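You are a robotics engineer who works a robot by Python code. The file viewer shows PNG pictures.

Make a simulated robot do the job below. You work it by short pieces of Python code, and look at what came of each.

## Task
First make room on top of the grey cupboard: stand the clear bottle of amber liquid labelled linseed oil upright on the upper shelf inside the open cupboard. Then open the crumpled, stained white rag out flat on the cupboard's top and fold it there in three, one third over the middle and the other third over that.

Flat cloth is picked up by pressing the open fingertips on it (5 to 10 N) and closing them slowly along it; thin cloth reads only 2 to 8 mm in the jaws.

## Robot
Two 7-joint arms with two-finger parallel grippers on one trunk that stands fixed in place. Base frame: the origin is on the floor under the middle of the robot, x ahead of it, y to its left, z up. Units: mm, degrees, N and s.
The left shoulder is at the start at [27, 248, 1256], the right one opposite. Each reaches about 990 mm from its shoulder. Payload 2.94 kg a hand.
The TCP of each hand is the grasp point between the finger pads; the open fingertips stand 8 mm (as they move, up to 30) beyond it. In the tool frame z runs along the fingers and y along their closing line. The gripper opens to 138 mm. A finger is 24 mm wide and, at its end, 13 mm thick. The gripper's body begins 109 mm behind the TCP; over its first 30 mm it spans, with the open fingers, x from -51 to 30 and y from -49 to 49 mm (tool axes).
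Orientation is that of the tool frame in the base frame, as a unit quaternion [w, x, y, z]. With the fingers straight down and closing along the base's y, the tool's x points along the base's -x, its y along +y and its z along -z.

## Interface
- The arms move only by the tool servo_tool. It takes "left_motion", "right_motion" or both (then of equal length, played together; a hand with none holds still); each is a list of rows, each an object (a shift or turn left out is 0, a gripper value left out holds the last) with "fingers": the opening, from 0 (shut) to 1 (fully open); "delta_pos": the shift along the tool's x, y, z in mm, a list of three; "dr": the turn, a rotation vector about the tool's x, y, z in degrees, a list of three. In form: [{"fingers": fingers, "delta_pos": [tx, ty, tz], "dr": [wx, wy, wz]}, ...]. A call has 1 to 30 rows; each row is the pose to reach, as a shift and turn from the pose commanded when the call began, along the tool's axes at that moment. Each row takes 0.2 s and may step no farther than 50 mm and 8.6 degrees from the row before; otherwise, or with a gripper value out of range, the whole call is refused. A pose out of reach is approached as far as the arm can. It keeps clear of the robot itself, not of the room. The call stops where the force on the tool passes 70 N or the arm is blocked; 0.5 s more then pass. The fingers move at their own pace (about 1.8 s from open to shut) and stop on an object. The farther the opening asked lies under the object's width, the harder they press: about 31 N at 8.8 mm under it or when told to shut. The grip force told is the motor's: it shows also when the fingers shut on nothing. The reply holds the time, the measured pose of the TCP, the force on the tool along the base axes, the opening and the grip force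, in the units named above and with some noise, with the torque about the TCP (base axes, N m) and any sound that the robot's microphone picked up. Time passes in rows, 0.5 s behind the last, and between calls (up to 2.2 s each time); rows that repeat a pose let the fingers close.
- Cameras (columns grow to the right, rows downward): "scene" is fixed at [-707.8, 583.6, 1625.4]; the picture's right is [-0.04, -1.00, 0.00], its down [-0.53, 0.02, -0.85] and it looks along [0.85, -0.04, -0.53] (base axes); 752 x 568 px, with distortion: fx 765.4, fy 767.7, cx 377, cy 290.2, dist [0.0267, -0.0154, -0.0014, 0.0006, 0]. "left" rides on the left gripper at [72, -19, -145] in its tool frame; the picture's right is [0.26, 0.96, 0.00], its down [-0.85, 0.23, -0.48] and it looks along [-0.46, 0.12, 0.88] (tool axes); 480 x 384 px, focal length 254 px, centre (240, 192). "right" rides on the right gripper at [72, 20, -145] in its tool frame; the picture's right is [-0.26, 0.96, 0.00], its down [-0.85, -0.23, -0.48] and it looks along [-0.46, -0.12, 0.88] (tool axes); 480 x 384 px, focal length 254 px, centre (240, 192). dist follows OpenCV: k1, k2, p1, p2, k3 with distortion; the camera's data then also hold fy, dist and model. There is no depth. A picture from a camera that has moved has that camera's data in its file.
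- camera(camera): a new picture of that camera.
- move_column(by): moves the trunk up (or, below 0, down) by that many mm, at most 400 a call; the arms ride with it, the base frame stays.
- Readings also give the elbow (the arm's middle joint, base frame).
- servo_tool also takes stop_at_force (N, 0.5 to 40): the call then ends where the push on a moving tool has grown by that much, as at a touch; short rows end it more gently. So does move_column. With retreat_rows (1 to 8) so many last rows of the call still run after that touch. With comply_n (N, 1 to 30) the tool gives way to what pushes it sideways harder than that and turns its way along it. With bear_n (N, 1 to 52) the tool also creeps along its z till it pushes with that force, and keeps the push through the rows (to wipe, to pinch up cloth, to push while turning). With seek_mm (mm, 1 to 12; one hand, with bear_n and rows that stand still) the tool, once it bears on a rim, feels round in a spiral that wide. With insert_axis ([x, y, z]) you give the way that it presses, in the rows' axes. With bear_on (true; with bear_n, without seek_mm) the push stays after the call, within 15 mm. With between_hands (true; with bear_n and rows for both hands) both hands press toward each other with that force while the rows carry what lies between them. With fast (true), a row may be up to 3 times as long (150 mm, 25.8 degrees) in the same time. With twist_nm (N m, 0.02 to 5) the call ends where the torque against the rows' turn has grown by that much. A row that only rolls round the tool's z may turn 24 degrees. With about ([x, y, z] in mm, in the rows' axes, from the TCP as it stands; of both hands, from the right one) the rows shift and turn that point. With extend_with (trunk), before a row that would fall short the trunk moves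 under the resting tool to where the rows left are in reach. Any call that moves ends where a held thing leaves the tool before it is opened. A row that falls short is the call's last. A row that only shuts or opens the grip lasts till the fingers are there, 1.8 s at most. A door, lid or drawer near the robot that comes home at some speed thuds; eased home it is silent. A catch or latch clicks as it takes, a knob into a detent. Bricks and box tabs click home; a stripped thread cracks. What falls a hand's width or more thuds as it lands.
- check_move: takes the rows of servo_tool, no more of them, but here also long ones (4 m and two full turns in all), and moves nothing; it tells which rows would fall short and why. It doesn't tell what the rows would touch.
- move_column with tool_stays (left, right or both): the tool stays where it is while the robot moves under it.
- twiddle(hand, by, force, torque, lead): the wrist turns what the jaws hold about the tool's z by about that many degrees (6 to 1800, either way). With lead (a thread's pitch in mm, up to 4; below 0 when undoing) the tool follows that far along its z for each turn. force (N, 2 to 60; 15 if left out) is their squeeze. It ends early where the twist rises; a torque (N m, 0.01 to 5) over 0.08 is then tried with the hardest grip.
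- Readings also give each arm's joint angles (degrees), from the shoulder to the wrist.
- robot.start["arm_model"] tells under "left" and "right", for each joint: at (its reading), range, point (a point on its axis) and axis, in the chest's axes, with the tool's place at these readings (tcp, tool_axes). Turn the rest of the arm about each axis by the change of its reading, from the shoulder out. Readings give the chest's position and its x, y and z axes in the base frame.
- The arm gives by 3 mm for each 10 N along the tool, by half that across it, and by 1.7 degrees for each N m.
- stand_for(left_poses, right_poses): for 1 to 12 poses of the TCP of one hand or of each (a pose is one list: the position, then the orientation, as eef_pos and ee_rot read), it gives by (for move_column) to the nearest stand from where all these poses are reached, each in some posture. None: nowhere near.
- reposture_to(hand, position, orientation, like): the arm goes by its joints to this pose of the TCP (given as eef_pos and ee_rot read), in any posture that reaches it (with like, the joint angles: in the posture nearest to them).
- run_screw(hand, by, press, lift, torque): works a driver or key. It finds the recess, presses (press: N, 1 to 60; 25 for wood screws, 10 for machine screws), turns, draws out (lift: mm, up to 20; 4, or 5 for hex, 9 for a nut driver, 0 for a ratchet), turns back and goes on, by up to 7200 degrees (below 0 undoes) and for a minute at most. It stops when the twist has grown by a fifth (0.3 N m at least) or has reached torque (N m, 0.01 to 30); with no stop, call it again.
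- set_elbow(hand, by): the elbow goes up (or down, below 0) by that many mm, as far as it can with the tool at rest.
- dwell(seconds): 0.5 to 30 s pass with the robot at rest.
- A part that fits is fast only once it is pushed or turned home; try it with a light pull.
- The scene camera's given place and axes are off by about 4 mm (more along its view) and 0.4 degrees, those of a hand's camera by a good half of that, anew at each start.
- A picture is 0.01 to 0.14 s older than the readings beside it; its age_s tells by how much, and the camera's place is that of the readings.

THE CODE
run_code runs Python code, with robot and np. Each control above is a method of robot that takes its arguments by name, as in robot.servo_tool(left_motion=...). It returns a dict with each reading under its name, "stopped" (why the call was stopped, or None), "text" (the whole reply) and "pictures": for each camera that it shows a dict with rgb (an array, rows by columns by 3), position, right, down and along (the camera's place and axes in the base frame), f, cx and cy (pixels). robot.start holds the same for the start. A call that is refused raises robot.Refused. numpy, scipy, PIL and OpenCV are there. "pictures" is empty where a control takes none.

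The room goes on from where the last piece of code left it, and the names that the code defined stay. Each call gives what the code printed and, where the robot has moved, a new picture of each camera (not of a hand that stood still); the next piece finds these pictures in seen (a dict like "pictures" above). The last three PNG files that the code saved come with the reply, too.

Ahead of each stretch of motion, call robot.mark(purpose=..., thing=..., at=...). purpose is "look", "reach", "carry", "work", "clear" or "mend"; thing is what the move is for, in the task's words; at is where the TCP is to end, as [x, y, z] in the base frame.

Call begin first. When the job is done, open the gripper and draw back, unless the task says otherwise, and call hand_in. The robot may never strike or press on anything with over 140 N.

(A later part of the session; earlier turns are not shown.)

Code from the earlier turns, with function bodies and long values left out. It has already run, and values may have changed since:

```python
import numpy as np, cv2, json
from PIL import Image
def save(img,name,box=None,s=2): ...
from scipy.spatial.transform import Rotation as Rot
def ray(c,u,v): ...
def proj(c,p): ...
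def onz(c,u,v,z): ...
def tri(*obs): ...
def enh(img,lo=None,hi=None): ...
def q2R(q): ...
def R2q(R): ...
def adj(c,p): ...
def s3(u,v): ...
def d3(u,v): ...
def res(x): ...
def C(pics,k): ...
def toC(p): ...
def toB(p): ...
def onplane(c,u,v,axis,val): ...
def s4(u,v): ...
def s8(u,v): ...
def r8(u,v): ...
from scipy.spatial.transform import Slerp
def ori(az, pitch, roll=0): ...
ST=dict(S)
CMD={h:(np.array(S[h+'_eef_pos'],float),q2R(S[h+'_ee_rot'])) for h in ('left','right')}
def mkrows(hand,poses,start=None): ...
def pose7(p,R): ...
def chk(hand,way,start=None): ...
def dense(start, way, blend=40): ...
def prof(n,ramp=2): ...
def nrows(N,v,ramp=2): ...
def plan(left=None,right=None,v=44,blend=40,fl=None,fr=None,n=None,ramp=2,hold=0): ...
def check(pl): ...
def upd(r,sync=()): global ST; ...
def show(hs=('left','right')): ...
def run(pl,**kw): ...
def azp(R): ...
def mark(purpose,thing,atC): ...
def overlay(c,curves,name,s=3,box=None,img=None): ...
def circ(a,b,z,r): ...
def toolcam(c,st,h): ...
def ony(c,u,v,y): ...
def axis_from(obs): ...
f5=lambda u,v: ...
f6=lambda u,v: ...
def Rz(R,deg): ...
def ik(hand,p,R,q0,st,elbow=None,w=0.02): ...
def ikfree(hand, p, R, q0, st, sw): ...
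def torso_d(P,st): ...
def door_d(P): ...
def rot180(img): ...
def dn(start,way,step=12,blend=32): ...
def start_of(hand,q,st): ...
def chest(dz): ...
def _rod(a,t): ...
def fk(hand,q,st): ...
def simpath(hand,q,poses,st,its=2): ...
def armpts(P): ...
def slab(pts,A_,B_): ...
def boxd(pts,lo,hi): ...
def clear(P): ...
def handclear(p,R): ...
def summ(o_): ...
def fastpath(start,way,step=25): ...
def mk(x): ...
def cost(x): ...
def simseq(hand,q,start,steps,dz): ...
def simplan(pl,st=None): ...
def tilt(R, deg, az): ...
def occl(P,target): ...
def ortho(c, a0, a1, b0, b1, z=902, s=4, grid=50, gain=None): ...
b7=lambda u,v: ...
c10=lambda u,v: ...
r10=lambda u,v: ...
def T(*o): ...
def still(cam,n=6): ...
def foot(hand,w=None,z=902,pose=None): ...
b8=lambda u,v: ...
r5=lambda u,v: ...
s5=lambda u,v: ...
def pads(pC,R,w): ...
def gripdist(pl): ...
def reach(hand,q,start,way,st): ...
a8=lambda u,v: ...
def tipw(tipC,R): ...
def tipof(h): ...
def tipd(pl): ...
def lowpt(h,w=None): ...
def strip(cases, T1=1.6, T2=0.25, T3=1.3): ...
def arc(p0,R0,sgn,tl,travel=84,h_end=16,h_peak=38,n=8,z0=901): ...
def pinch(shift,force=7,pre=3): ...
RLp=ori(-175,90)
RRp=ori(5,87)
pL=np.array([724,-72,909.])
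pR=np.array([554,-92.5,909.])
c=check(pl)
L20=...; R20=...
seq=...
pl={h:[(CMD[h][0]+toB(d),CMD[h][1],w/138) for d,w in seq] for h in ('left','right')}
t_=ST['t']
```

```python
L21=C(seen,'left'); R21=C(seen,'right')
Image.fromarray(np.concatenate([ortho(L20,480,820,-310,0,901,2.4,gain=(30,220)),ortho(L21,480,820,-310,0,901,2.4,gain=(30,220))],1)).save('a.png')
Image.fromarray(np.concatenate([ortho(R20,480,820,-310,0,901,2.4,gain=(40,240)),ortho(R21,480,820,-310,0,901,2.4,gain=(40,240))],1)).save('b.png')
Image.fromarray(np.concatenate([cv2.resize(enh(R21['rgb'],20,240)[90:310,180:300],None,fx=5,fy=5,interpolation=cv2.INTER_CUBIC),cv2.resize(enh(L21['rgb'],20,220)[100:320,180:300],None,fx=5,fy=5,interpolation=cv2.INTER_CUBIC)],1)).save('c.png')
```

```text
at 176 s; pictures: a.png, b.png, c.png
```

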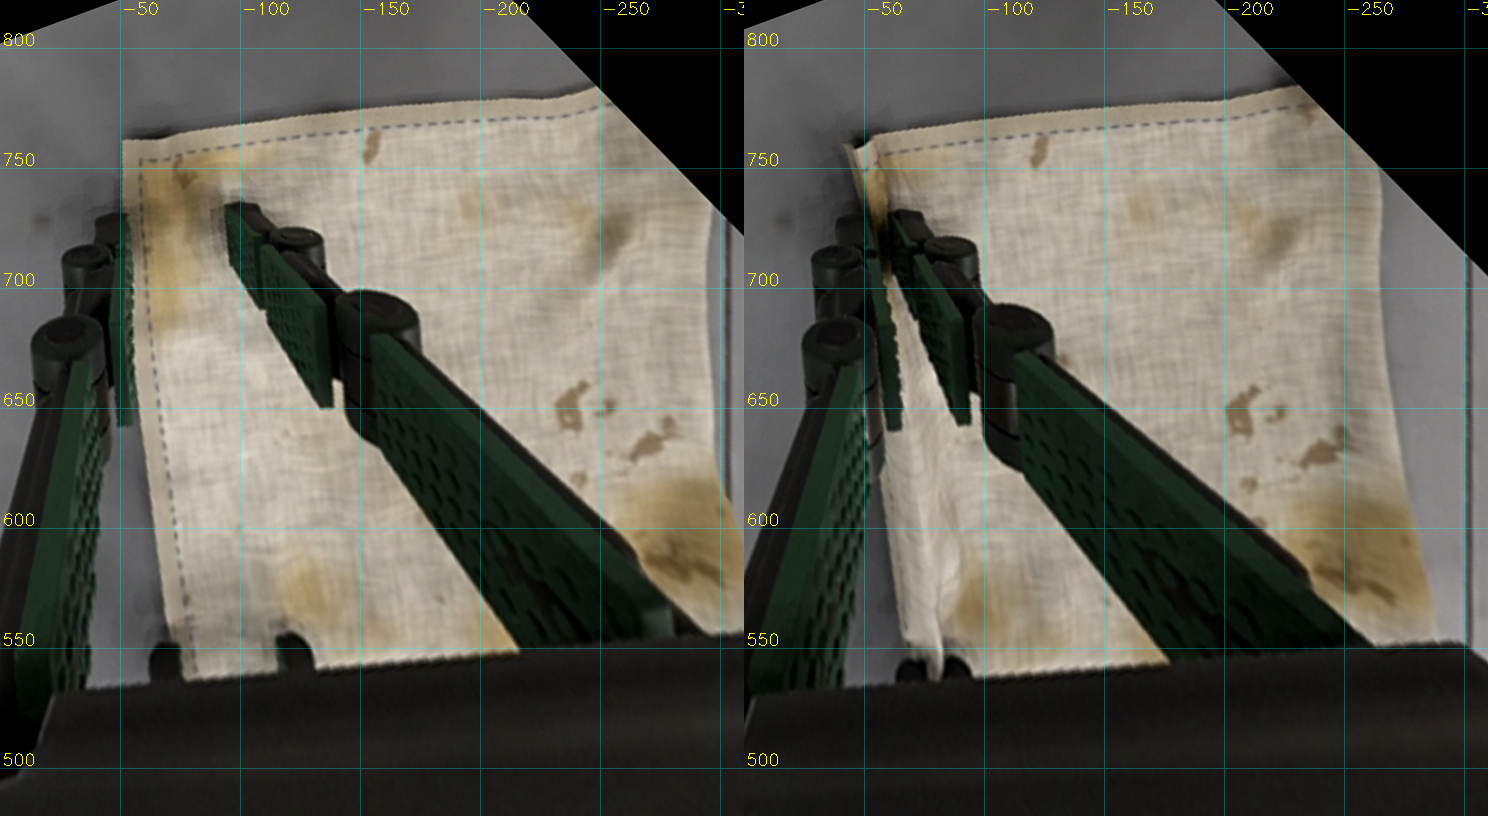

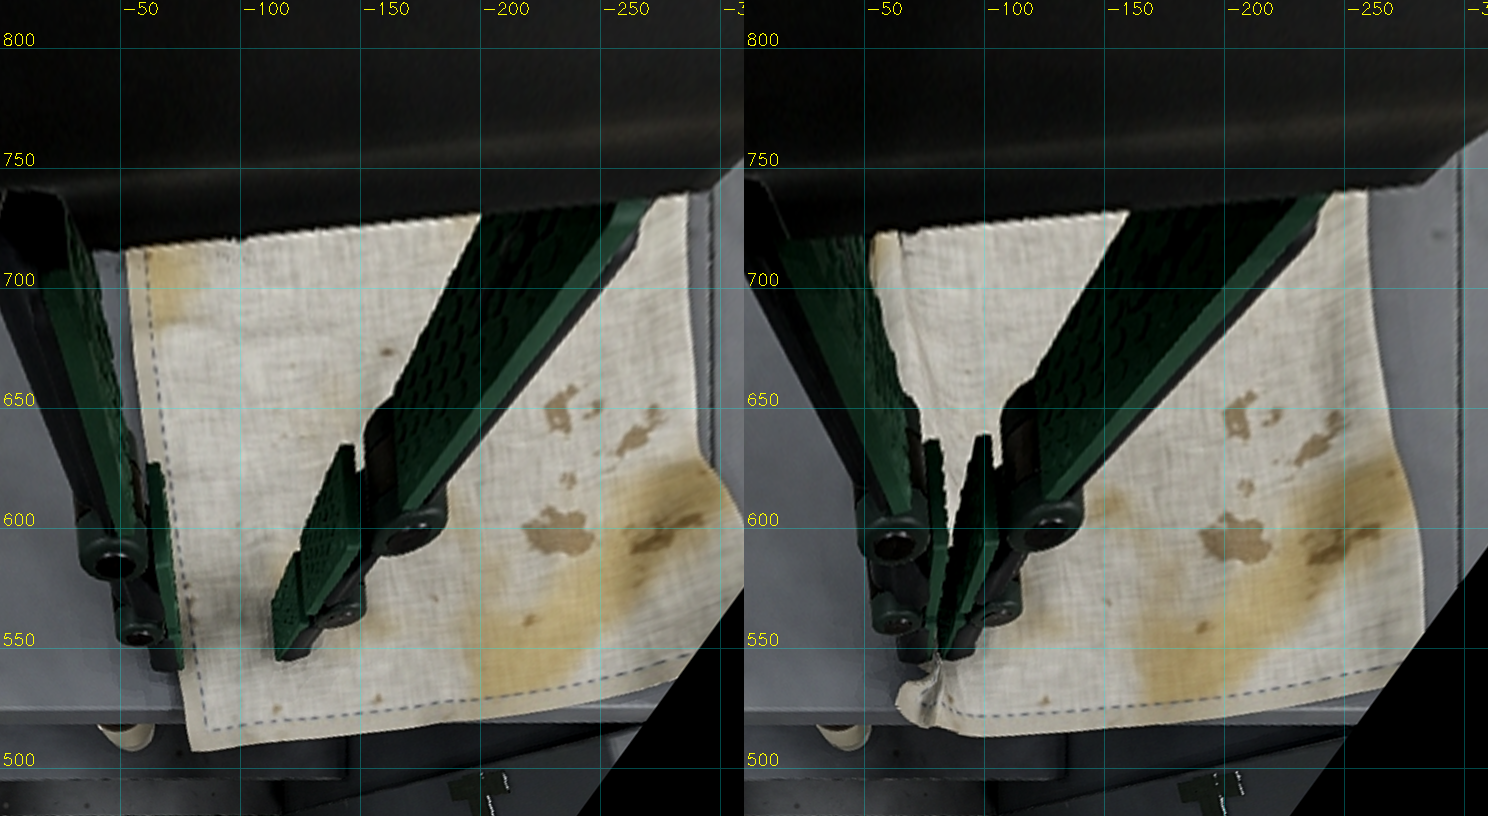

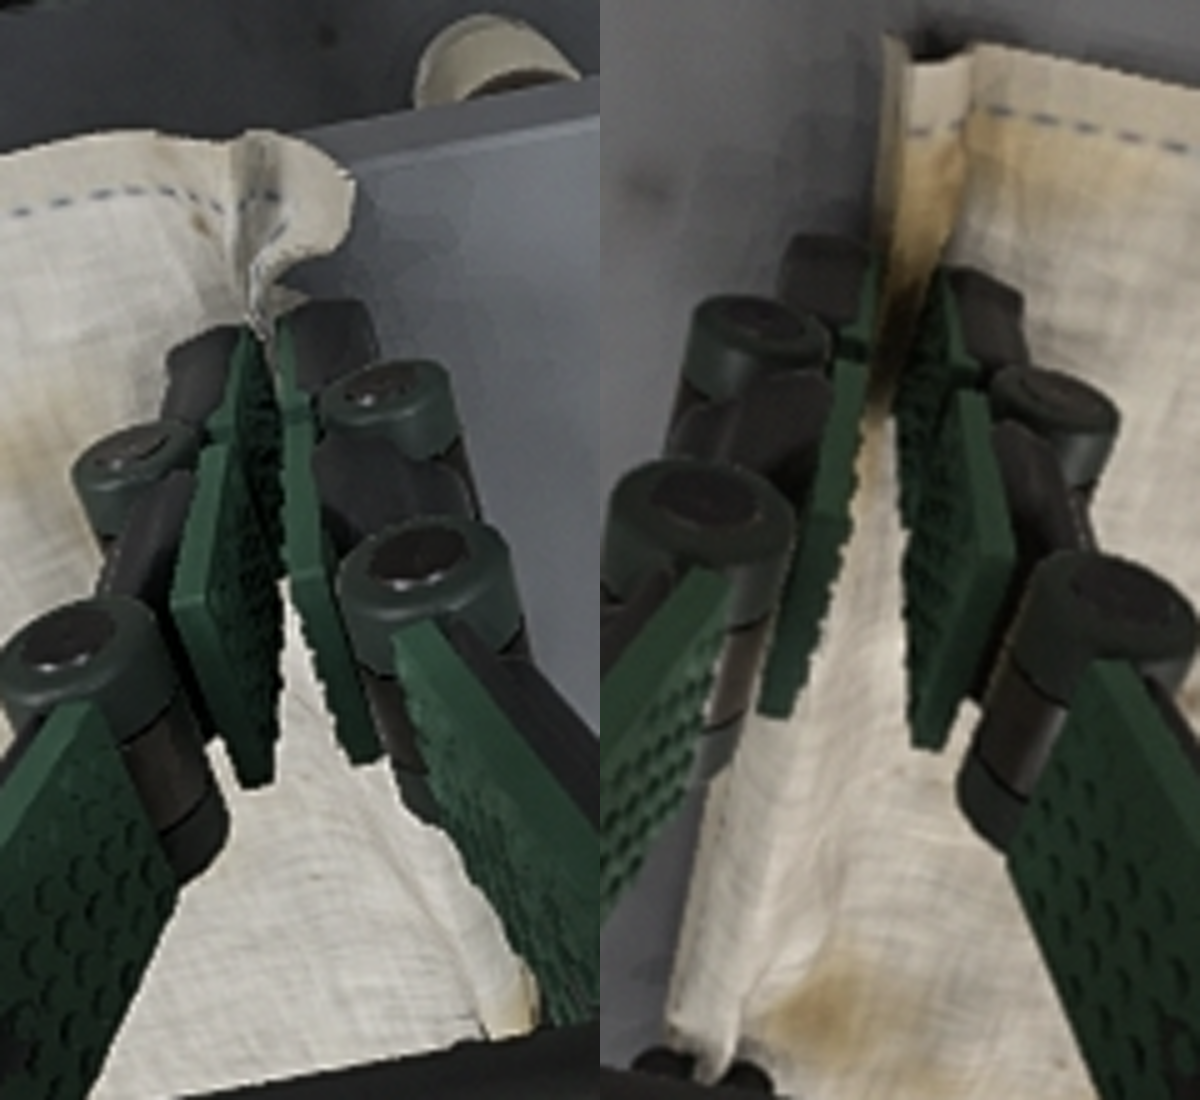

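```python
upd({},['left','right'])
RLd=ori(-180,90); RRd=ori(6,72)
mark('work','white rag',(755,8,940))
wl=[tipw((750,-35,912),ori(-177,90)),tipw((755,8,911),RLd)]
wr=[tipw((579.5,-42,913),ori(5,79)),tipw((584.5,16,913),RRd)]
pl=plan(left=wl,right=wr,v=20,blend=20,ramp=1); c=check(pl); simplan(pl)
print(c,[round(float(np.linalg.norm((l[0]+l[1]@[0,0,29])-(r_[0]+r_[1]@[0,0,29])))) for l,r_ in zip(pl['left'],pl['right'])])
if 'every row' in c[1]:
    r=run(pl); print(tipof('left'),tipof('right'))
```

```text
left {'clear': 210, 'torso': 471, 'err': np.float64(0.0), 'q': array([  47.8,   92.3,  -41.5,  104.9,   95.4,  -87.3, -108.7]), 'elbow': array([ 552.4,  304.1, 1210.3])} hand 4
right {'clear': 211, 'torso': 227, 'err': np.float64(0.0), 'q': array([ 114.5,  -14.3,  -79.6,   49.7,  -86.6,   68.8, -142.9]), 'elbow': array([ 257.9, -241.5, 1229.1])} hand 6
(7, 'every row is in reach') [171, 171, 170, 170, 171, 171, 171]
EXTRA ["left joints allow a turn about the tool's z of: [60.0, -280.0]", "right joints allow a turn about the tool's z of: [310.0, -20.0]"]
t 177.4 stopped None chest [  24.4  -23.1 1169. ] [-343.0, 392.0]
left C [754.6   8.  940.3] cmd [755.   8. 940.] (179.9, 90.0, -0.4) F [ 0.   1.1 -0.2] w 7.1 grip 20.1 elbow [ 554.2  301.5 1207.7] q [47.8, 91.9, -41.2, 104.7, 95.1, -88.2, -108.6]
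right C [576.5  14.4 940.1] cmd [575.6  15.1 940.6] (6.1, 72.1, 0.3) F [ 0.3 -0.4  0.1] w 2.7 grip 3.7 elbow [ 259.8 -243.  1229.6] q [114.3, -14.2, -79.6, 49.8, -86.6, 68.7, -143.2]
[754.6   8.2 911.3] [585.3  15.4 912.5]
at 178 s; pictures: scene, right, left
```

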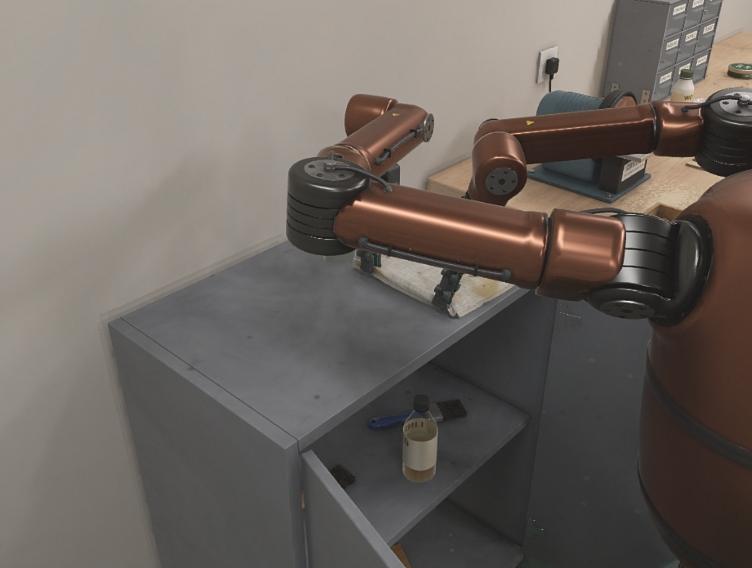

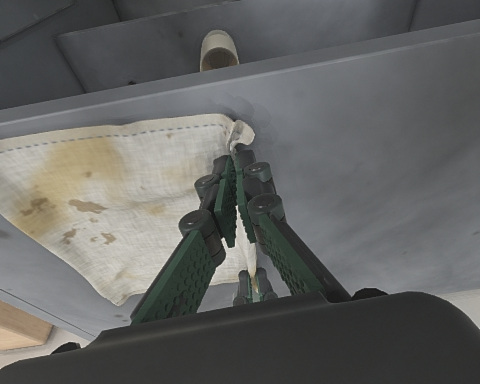

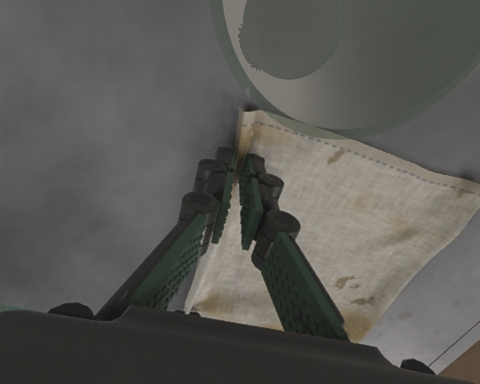

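```python
L22=C(seen,'left'); R22=C(seen,'right'); S22=C(seen,'scene')
Image.fromarray(ortho(L22,500,840,-260,60,901,3,gain=(30,220))).save('a.png')
Image.fromarray(ortho(R22,500,840,-260,60,901,3,gain=(40,240))).save('b.png')
save(enh(S22['rgb'],30,220),'c.png',(340,240,520,330),7)
```

```text
at 178 s; pictures: a.png, b.png, c.png
```

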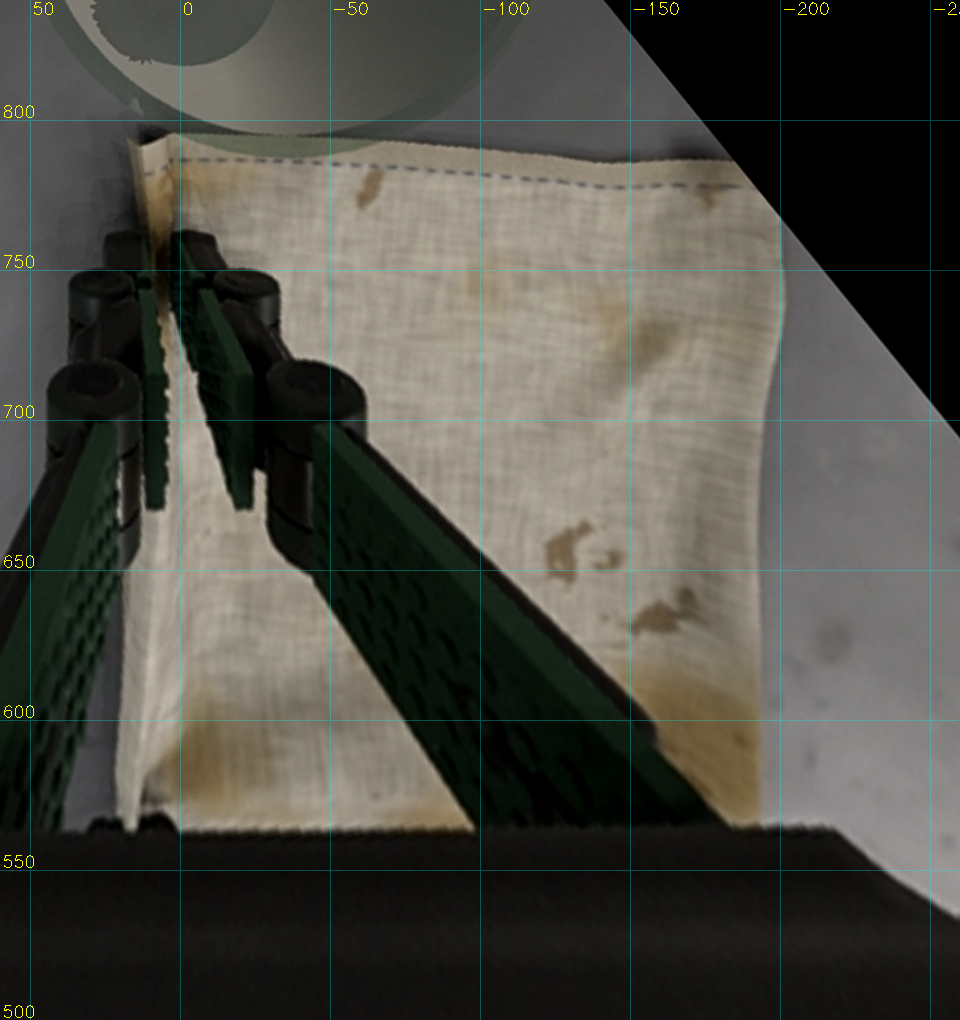

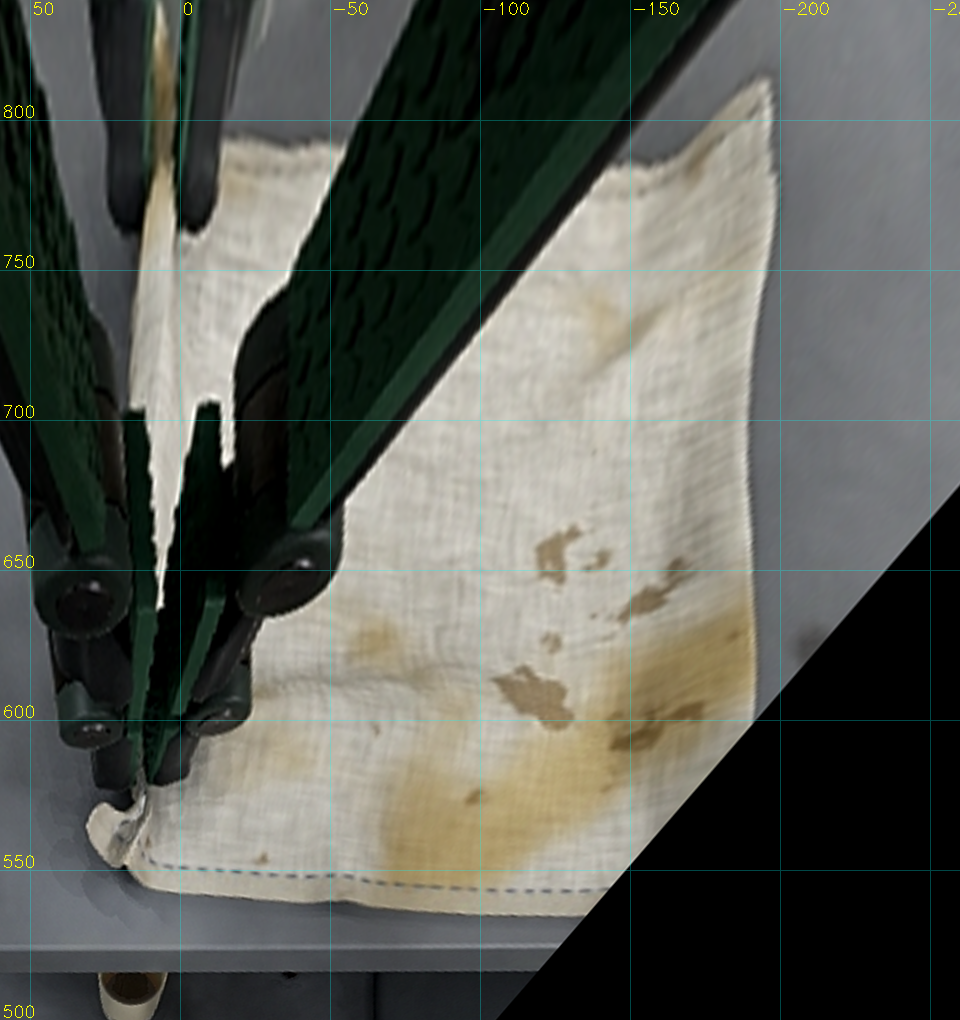

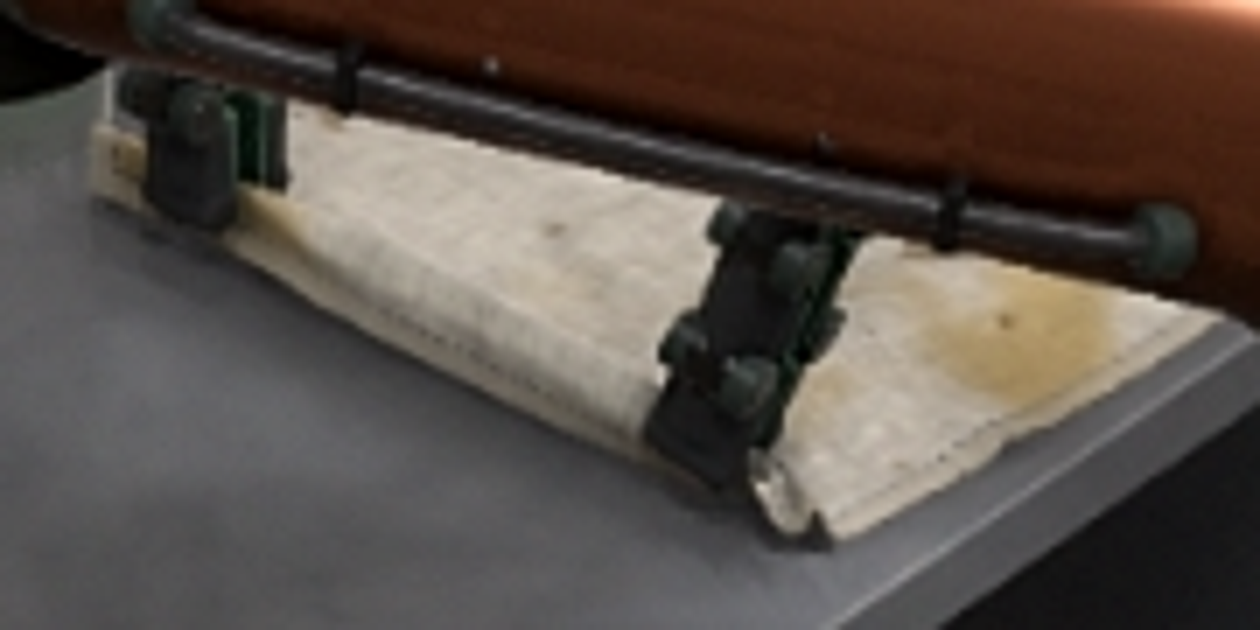

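```python
upd({},['left','right'])
def arc2(h,p1,tl,laz,R1=None,h_end=15,h_peak=36,n=10,z0=902):
    p0=tipof(h); R0=CMD[h][1]; R1=R0 if R1 is None else R1; sl=Slerp([0,1],Rot.from_matrix([R0,R1])); out=[]; h0=p0[2]-z0
    for u in np.arange(1,n+1)/n:
        w=(1-np.cos(np.pi*u))/2; hh=h0+(h_end-h0)*u+(h_peak-(h0+h_end)/2)*np.sin(np.pi*u)
        p=np.r_[p0[:2]+(np.array(p1)-p0[:2])*w,z0+hh]
        out.append(tipw(p,tilt(sl(w).as_matrix(),tl*w,laz)))
    return [(toB(p),R,None) for p,R in out]
pl={'left':arc2('left',(750.5,-81.5),10,88,ori(-182.5,90)),'right':arc2('right',(581,-81),14,88,ori(0,76))}
for h in pl: pl[h]+=[pl[h][-1]]
c=check(pl); print(c); simplan(pl)
mark('work','white rag',(750,-86,946))
if 'every row' in c[1]:
    r=run(pl); print(tipof('left'),tipof('right'))
    L23=C(r['pictures'],'left') if r['pictures'] else None
```

```text
(11, 'every row is in reach')
left {'clear': 185, 'torso': 463, 'err': np.float64(0.0), 'q': array([  62.6,   73.3,  -47.9,   95.9,   85.9, -105.6, -102.6]), 'elbow': array([ 594.8,  191.2, 1162.6])} hand 1
right {'clear': 211, 'torso': 229, 'err': np.float64(0.0), 'q': array([ 102.5,    1.1,  -76.7,   58.2,  -81.7,   66.9, -147.2]), 'elbow': array([ 234.5, -359.7, 1199.3])} hand -3
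EXTRA ["left joints allow a turn about the tool's z of: [70.0, -270.0]", "right joints allow a turn about the tool's z of: [320.0, -20.0]"]
t 180.3 stopped None chest [  23.1  -23.3 1170.8] [-343.0, 392.0]
left C [751.2 -86.9 946.8] cmd [750.3 -86.5 945.6] (177.5, 90.1, -10.1) F [-0.1 -0.1  0.2] w 7.1 grip 20.1 elbow [ 593.4  193.2 1178. ] q [65.4, 74.8, -52.7, 96.2, 87.5, -102.9, -102.3]
right C [573.7 -87.5 943.4] cmd [573.7 -87.8 944.2] (0.0, 75.5, 13.3) F [-0.2 -0.5 -0.4] w 2.7 grip 3.8 elbow [ 234.5 -360.1 1206.4] q [102.8, 1.0, -77.1, 58.4, -82.0, 66.9, -146.7]
[751.4 -81.8 918.2] [580.9 -81.  916.1]
at 180 s; pictures: scene, right, left
```

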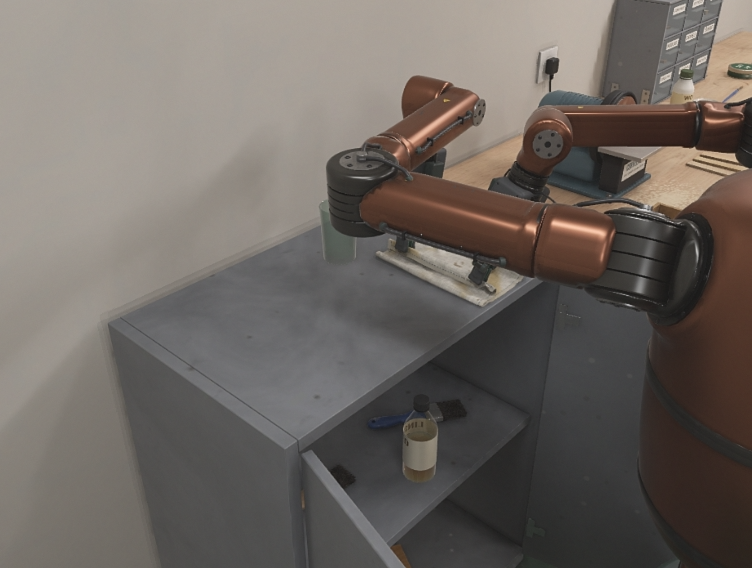

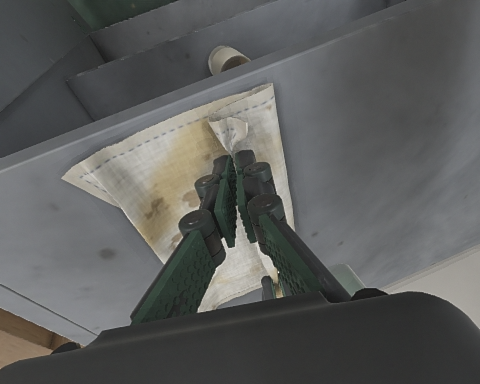

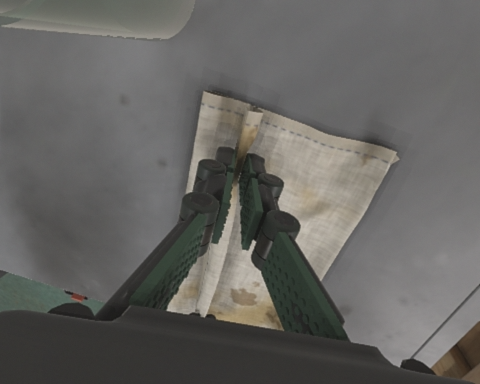

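```python
L23=C(seen,'left'); R23=C(seen,'right'); S23=C(seen,'scene')
Image.fromarray(ortho(L23,500,840,-260,20,904,3,gain=(30,220))).save('a.png')
Image.fromarray(ortho(R23,500,840,-260,20,904,3,gain=(40,240))).save('b.png')
save(enh(S23['rgb'],30,220),'c.png',(360,225,540,315),7)
```

```text
at 180 s; pictures: a.png, b.png, c.png
```

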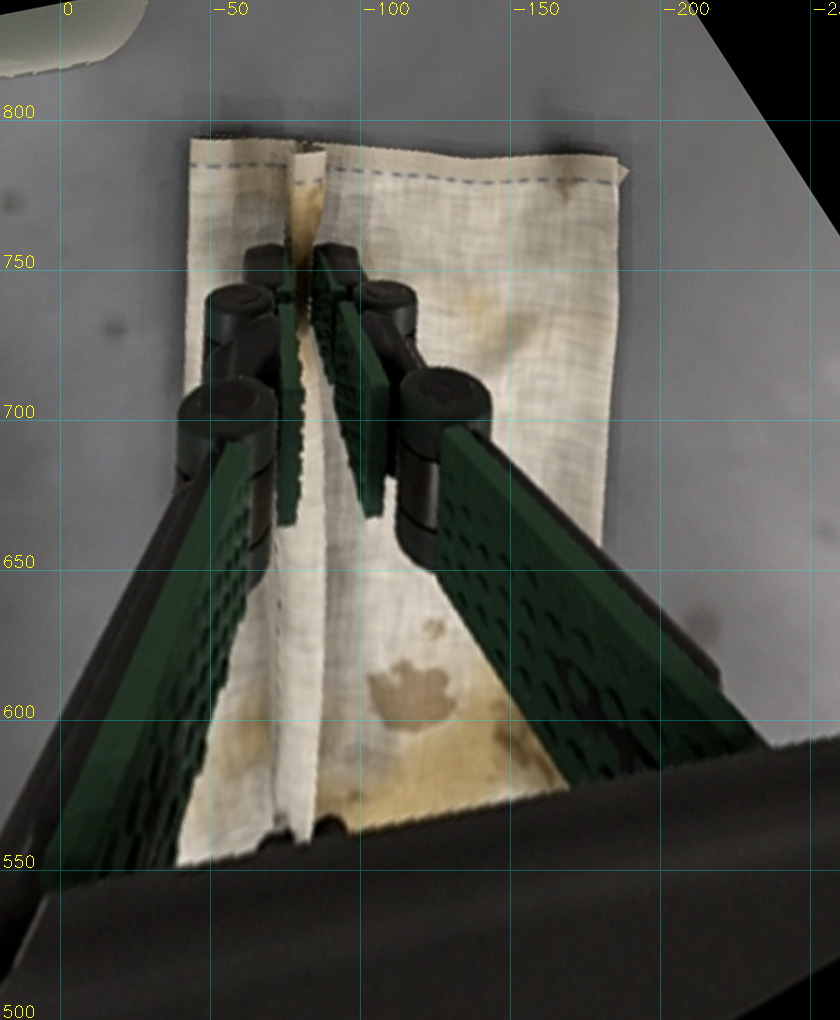

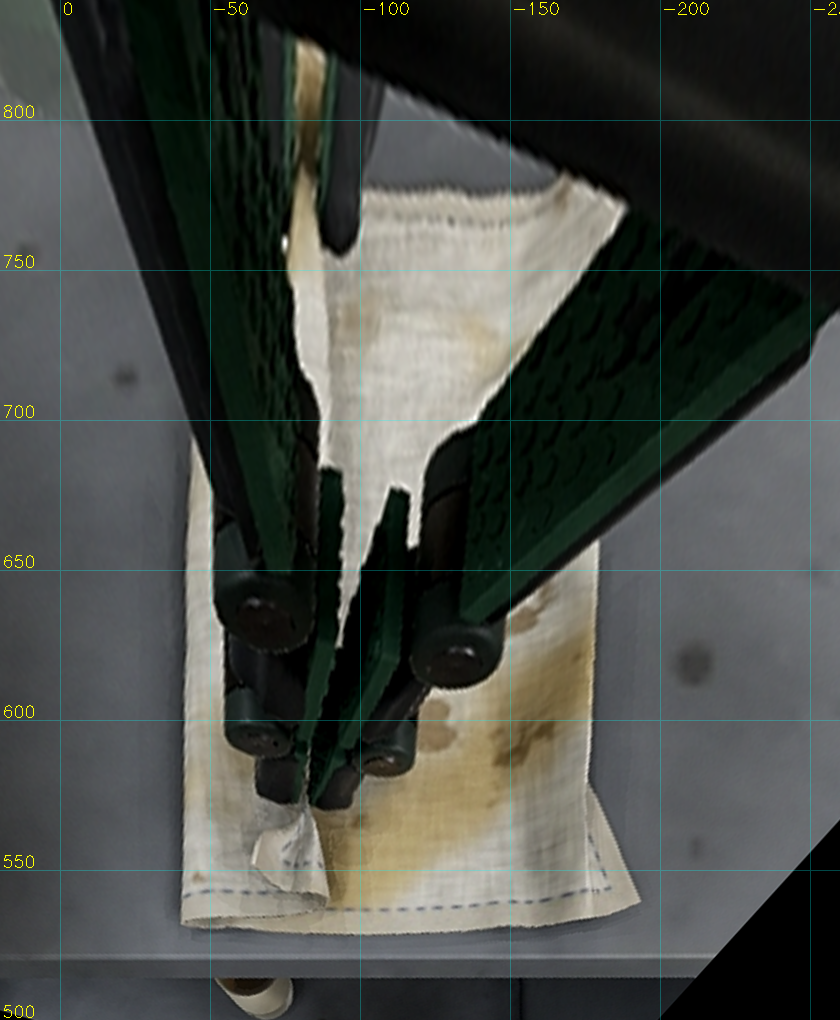

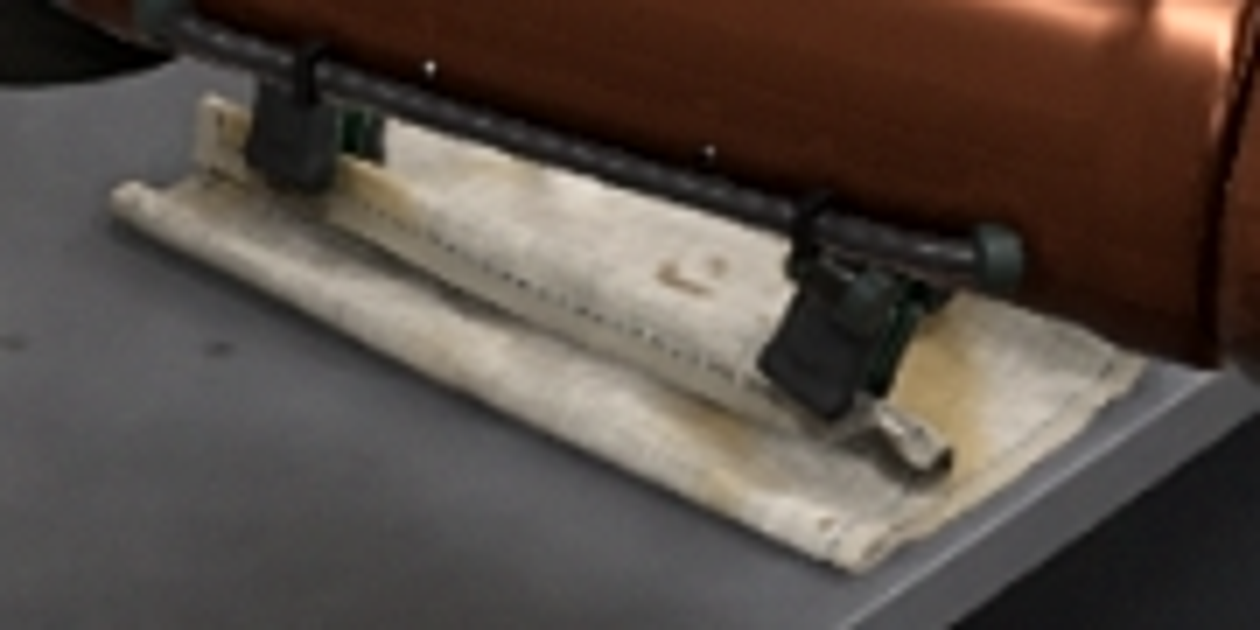

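```python
mark('clear','white rag',(745,-130,1010))
def relrows(h,back,sgn,seq):
    p0=toC(CMD[h][0]); R=CMD[h][1]
    return [(toB(p0+np.array([0,sgn*(s-back*k),dz])),R,None if w is None else w/138) for k,s,dz,w in seq]
seq=[(0.5,0,0,None),(1,0,-1,None),(1,0,-1,None),(1,6,-1,None),(1,12,0,34),(1,14,3,34),(1,15,10,34),(1,16,24,34),(1,20,44,34),(1,30,62,34),(1,42,72,34),(1,48,75,34)]
pl={'left':relrows('left',7,-1,seq),'right':relrows('right',11,-1,seq)}
c=check(pl); print(c)
if 'every row' in c[1]: r=run(pl)
```

```text
(12, 'every row is in reach')
EXTRA ["left joints allow a turn about the tool's z of: [70.0, -270.0]", "right joints allow a turn about the tool's z of: [330.0, -20.0]"]
t 183.6 stopped None chest [  24.3  -22.1 1173.8] [-343.0, 392.0]
left C [ 749.3 -128.2 1020.9] cmd [ 750.3 -127.5 1020.6] (177.5, 89.9, -10.0) F [-0.2  0.8  0. ] w 33.7 grip 0.0 elbow [ 593.7  149.8 1234.3] q [81.5, 72.5, -63.2, 89.7, 94.3, -105.6, -102.2]
right C [ 572.5 -124.1 1019.8] cmd [ 573.7 -124.8 1019.2] (0.1, 75.2, 13.7) F [0.1 0.1 0.5] w 33.7 grip 0.1 elbow [ 222.  -378.8 1244.8] q [106.2, 6.4, -73.1, 59.0, -78.3, 72.3, -149.8]
at 184 s; pictures: scene, right, left
```

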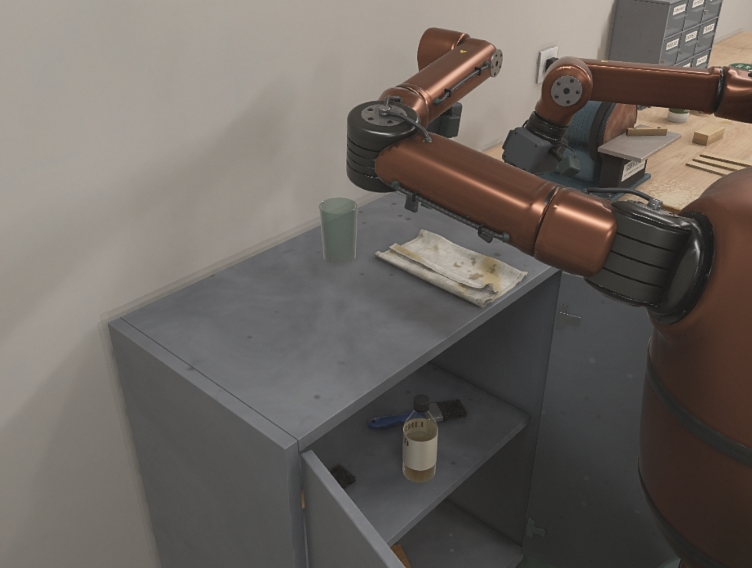

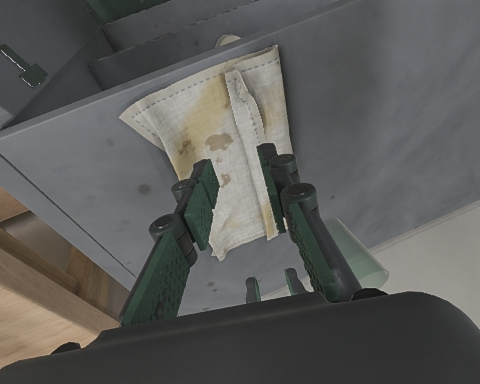

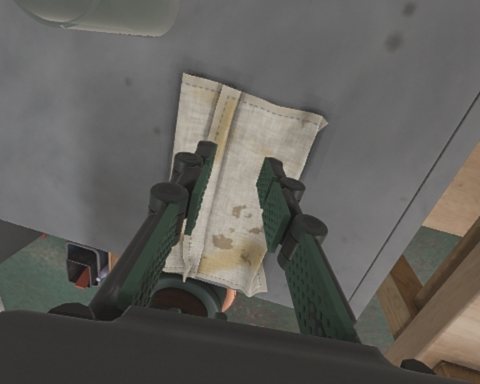

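```python
L24=still('left',3); R24=still('right',3); S24=still('scene',4)
Image.fromarray(np.concatenate([ortho(L24,500,820,-220,-10,904,3.4,gain=(30,220)),ortho(R24,500,820,-220,-10,904,3.4,gain=(40,240))],1)).save('a.png')
save(enh(S24['rgb'],30,220),'b.png',(365,220,540,315),8)
Image.fromarray(np.concatenate([cv2.resize(enh(R24['rgb'],20,240)[35:275,110:310],None,fx=4,fy=4,interpolation=cv2.INTER_CUBIC),cv2.resize(enh(L24['rgb'],20,220)[60:300,145:345],None,fx=4,fy=4,interpolation=cv2.INTER_CUBIC)],1)).save('c.png')
```

```text
at 184 s; pictures: a.png, b.png, c.png
```

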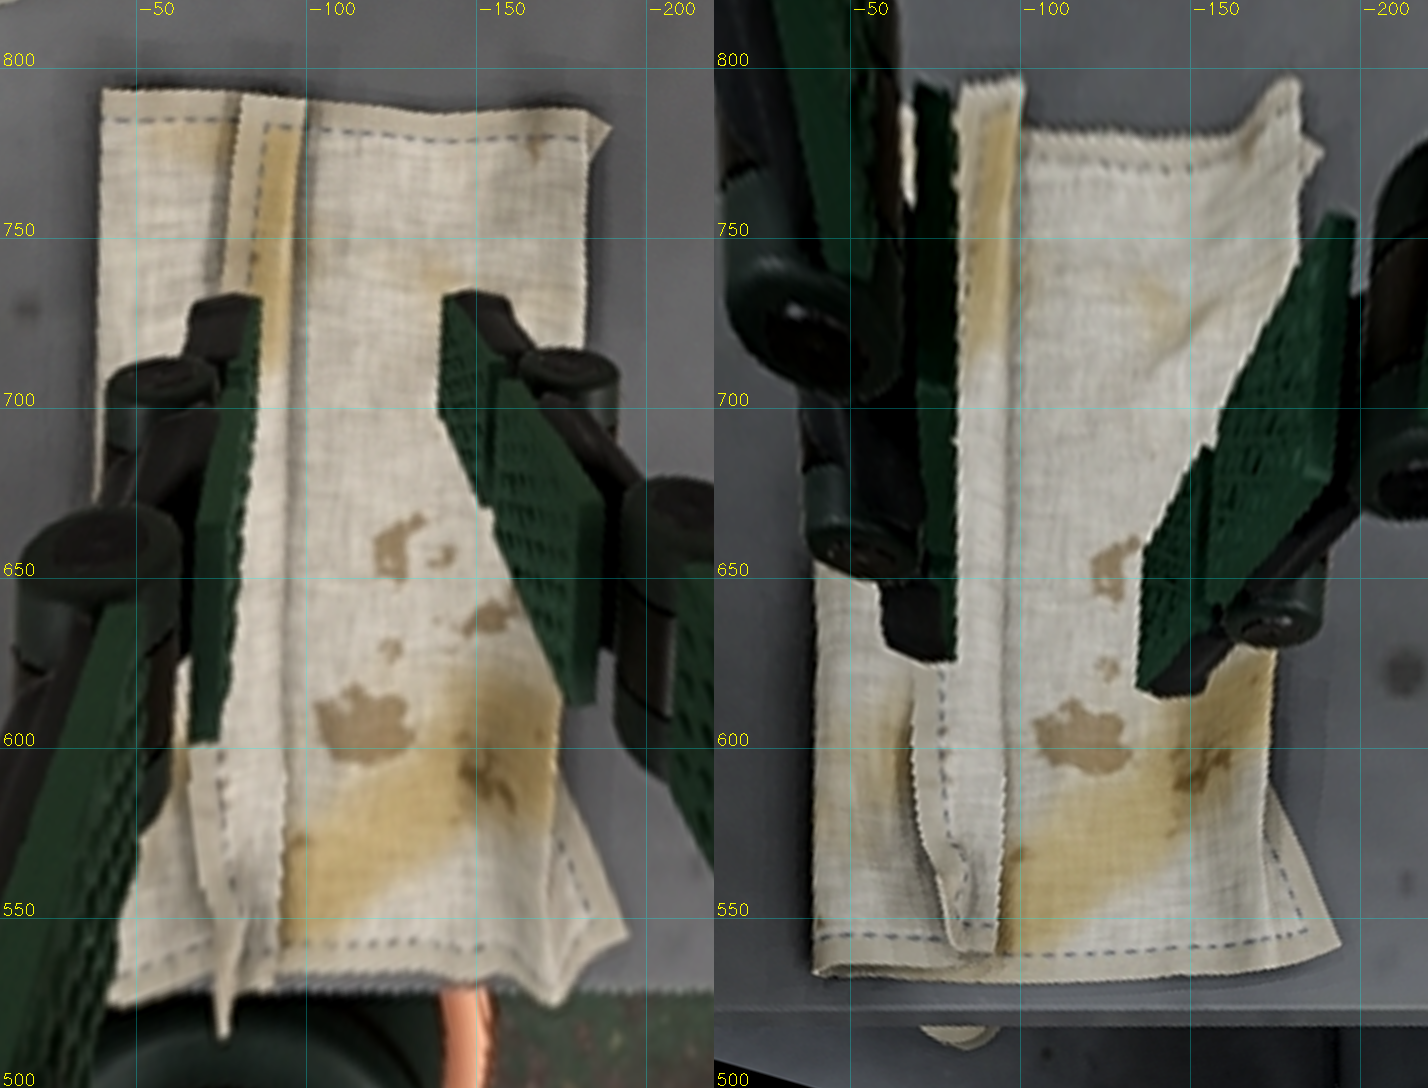

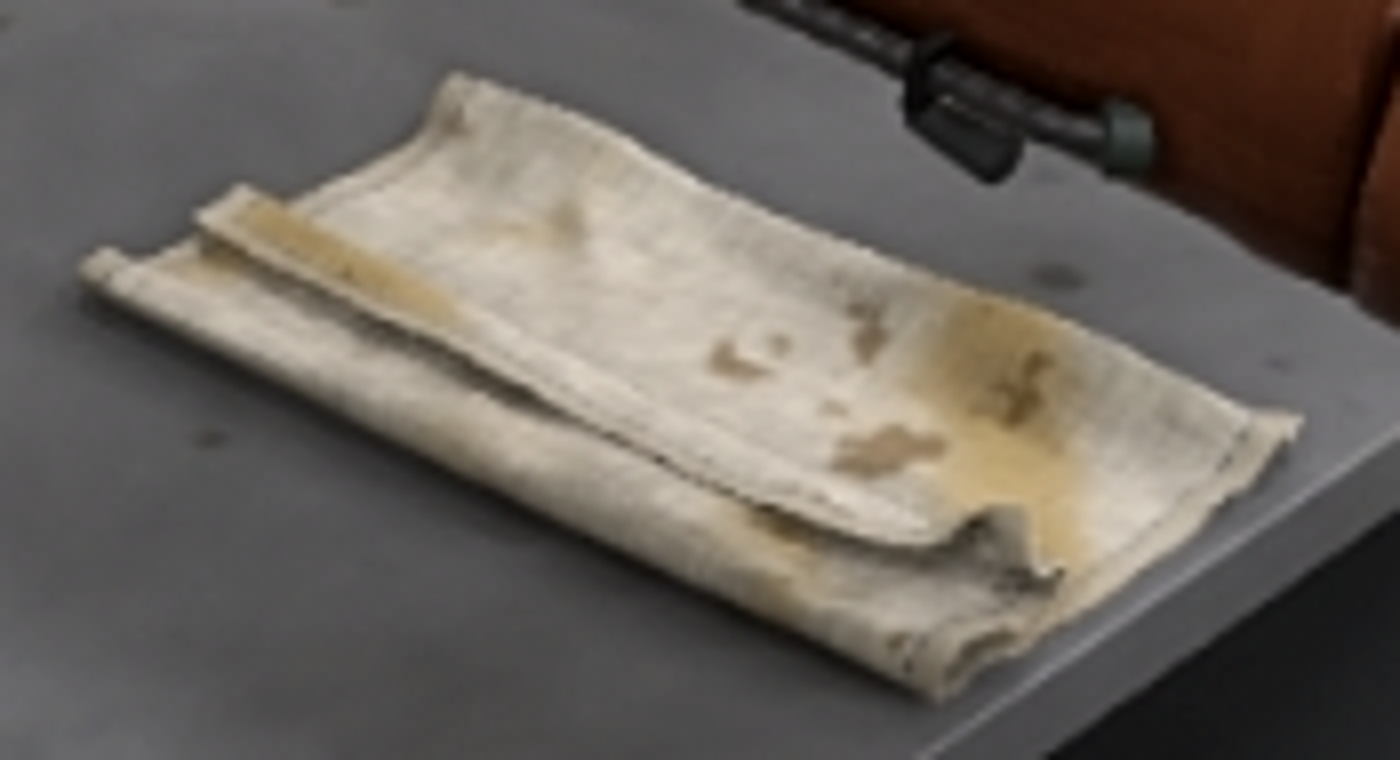

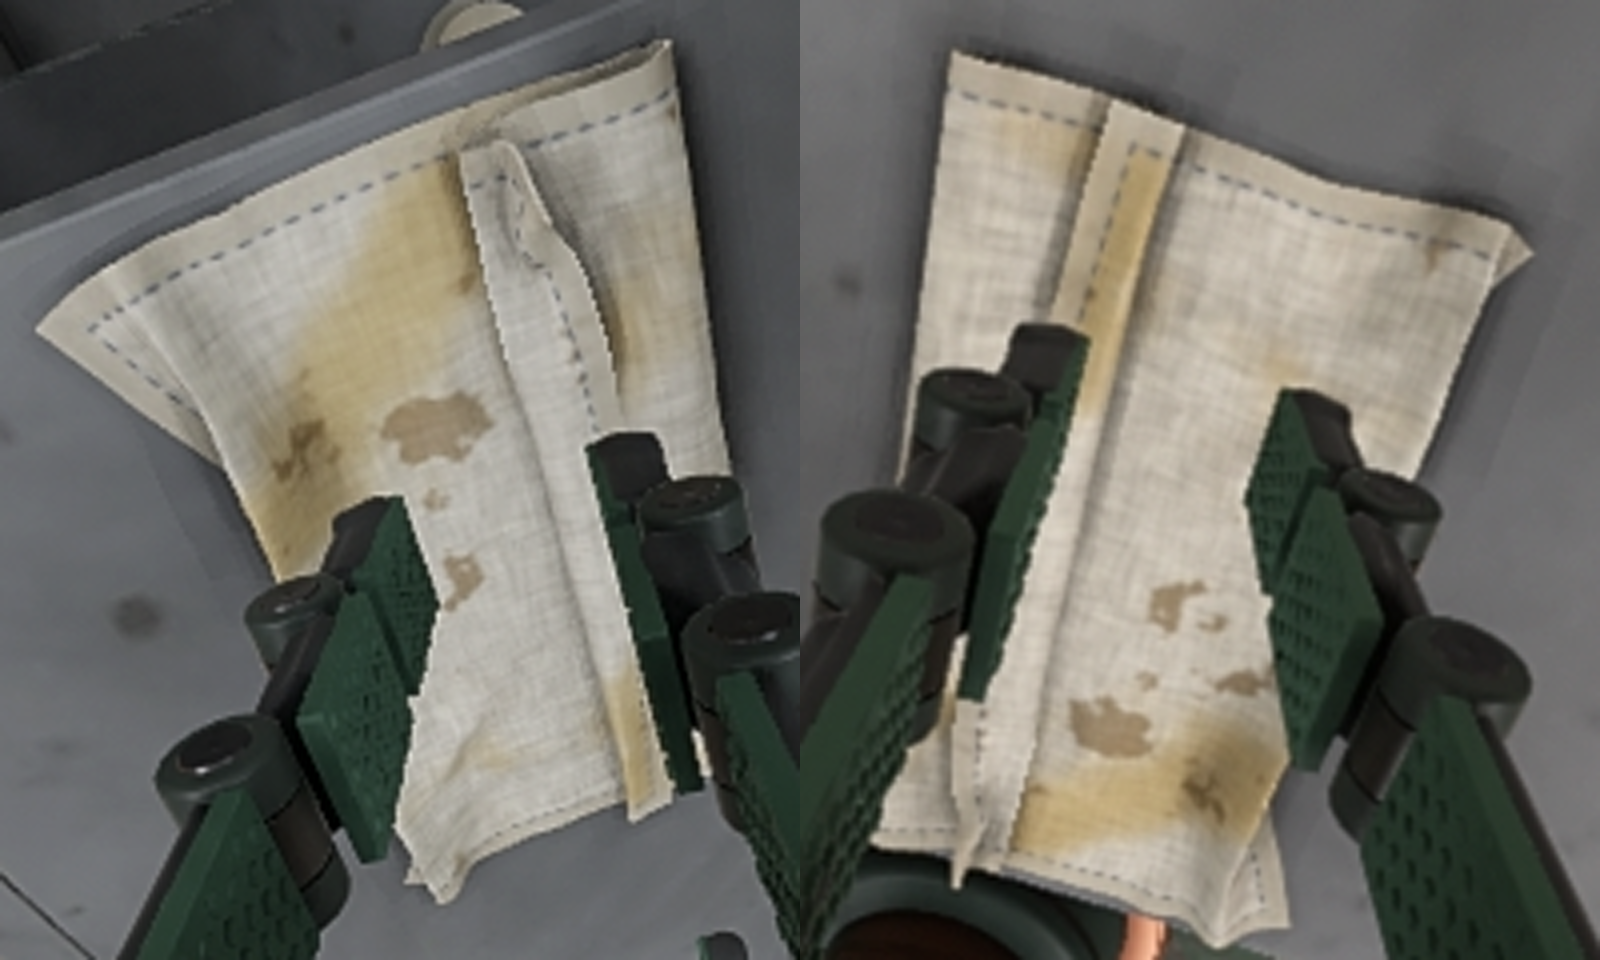

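```python
upd({},['left','right'])
W=60
def fingerw(h,ptC,R,side,w=W):
    # TCP pose that puts the inner lower edge of one finger (side +1: the one toward +b) at ptC
    y=toC(R[:,1]); y=y*np.sign(y[1])*side
    return (np.asarray(ptC,float)-y*w/2-29*toC(R[:,2]),R)
RLs=tilt(ori(-182,90),10,-90); RRs=tilt(ori(0,83),10,-90)
wl=[fingerw('left',(745,-72,935),RLs,1),fingerw('left',(745,-73,909.5),RLs,1)]
wr=[fingerw('right',(583,-64,935),RRs,1),fingerw('right',(583,-65,910.5),RRs,1)]
pl=plan(left=wl,right=wr,v=24,blend=14,fl=W/138,fr=W/138,hold=1); c=check(pl); print(c); simplan(pl)
```

```text
(11, 'every row is in reach')
left {'clear': 221, 'torso': 455, 'err': np.float64(0.0), 'q': array([  64.2,   87.7,  -58.4,  104.2,   97.8,  -75.9, -105.3]), 'elbow': array([ 572.6,  261.5, 1222.3])} hand -1
right {'clear': 220, 'torso': 222, 'err': np.float64(0.0), 'q': array([ 115. ,  -15.5,  -83.8,   35.6,  -83. ,   82.9, -152. ]), 'elbow': array([ 258.3, -233. , 1231.9])} hand 0
at 184 s; pictures: scene
```

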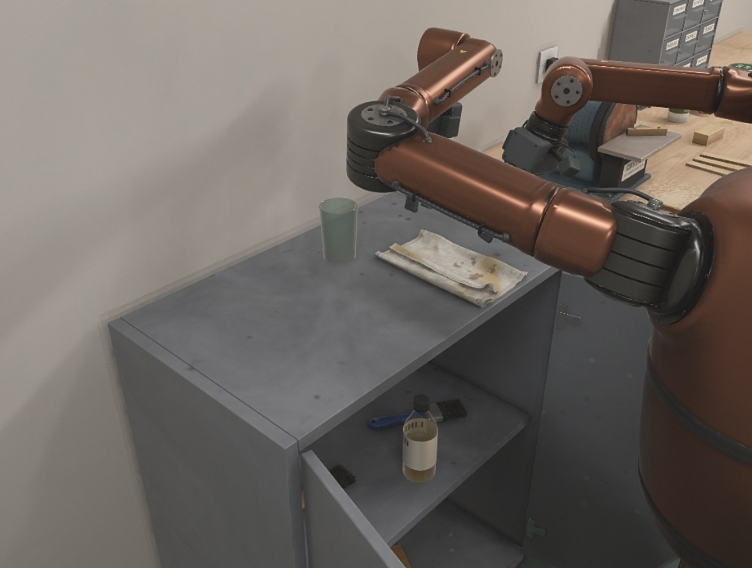

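```python
RRs=tilt(ori(0,81),10,-90)
wl=[fingerw('left',(740,-70,935),RLs,1),fingerw('left',(740,-71,909.5),RLs,1)]
wr=[fingerw('right',(586,-63,935),RRs,1),fingerw('right',(586,-64,911),RRs,1)]
pl=plan(left=wl,right=wr,v=24,blend=14,fl=W/138,fr=W/138,hold=1); c=check(pl); print(c)
mark('work','white rag',wl[-1][0])
if 'every row' in c[1]: r=run(pl); print(lowpt('left'),lowpt('right'))
```

```text
(10, 'every row is in reach')
EXTRA ["left joints allow a turn about the tool's z of: [60.0, -270.0]", "right joints allow a turn about the tool's z of: [320.0, -20.0]"]
t 186.1 stopped None chest [  24.6  -22.2 1173.8] [-343.0, 392.0]
left C [739.9 -94.8 942.8] cmd [739.  -95.5 943.3] (177.8, 90.3, 10.1) F [ 0.2 -0.9  0.2] w 59.8 grip 0.0 elbow [ 569.1  262.8 1220.2] q [63.2, 88.1, -57.3, 105.1, 97.7, -76.0, -104.9]
right C [582.6 -88.3 944. ] cmd [581.5 -88.6 944.4] (0.1, 81.2, -10.0) F [0.7 0.3 0.4] w 60.2 grip 0.0 elbow [ 257.6 -242.2 1237.3] q [115.1, -14.3, -83.8, 38.5, -84.0, 81.2, -150.0]
[array([[729. , -69.9, 909.4],
       [729.4, -59.1, 907.5],
       [753. , -70.8, 909.6],
       [753.4, -60. , 907.6]]), array([[ 726.8, -128.7,  919.9],
       [ 726.4, -139.6,  921.9],
       [ 750.8, -129.6,  920.1],
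       [ 750.4, -140.4,  922. ]])] [array([[ 598.9, -122.5,  923.3],
       [ 598.9, -133.3,  925.2],
       [ 575.1, -123.2,  919.7],
       [ 575.2, -134. ,  921.6]]), array([[598.8, -63.2, 912.8],
       [598.8, -52.4, 910.9],
       [575.1, -63.9, 909.2],
       [575. , -53.1, 907.3]])]
at 186 s; pictures: scene, right, left
```

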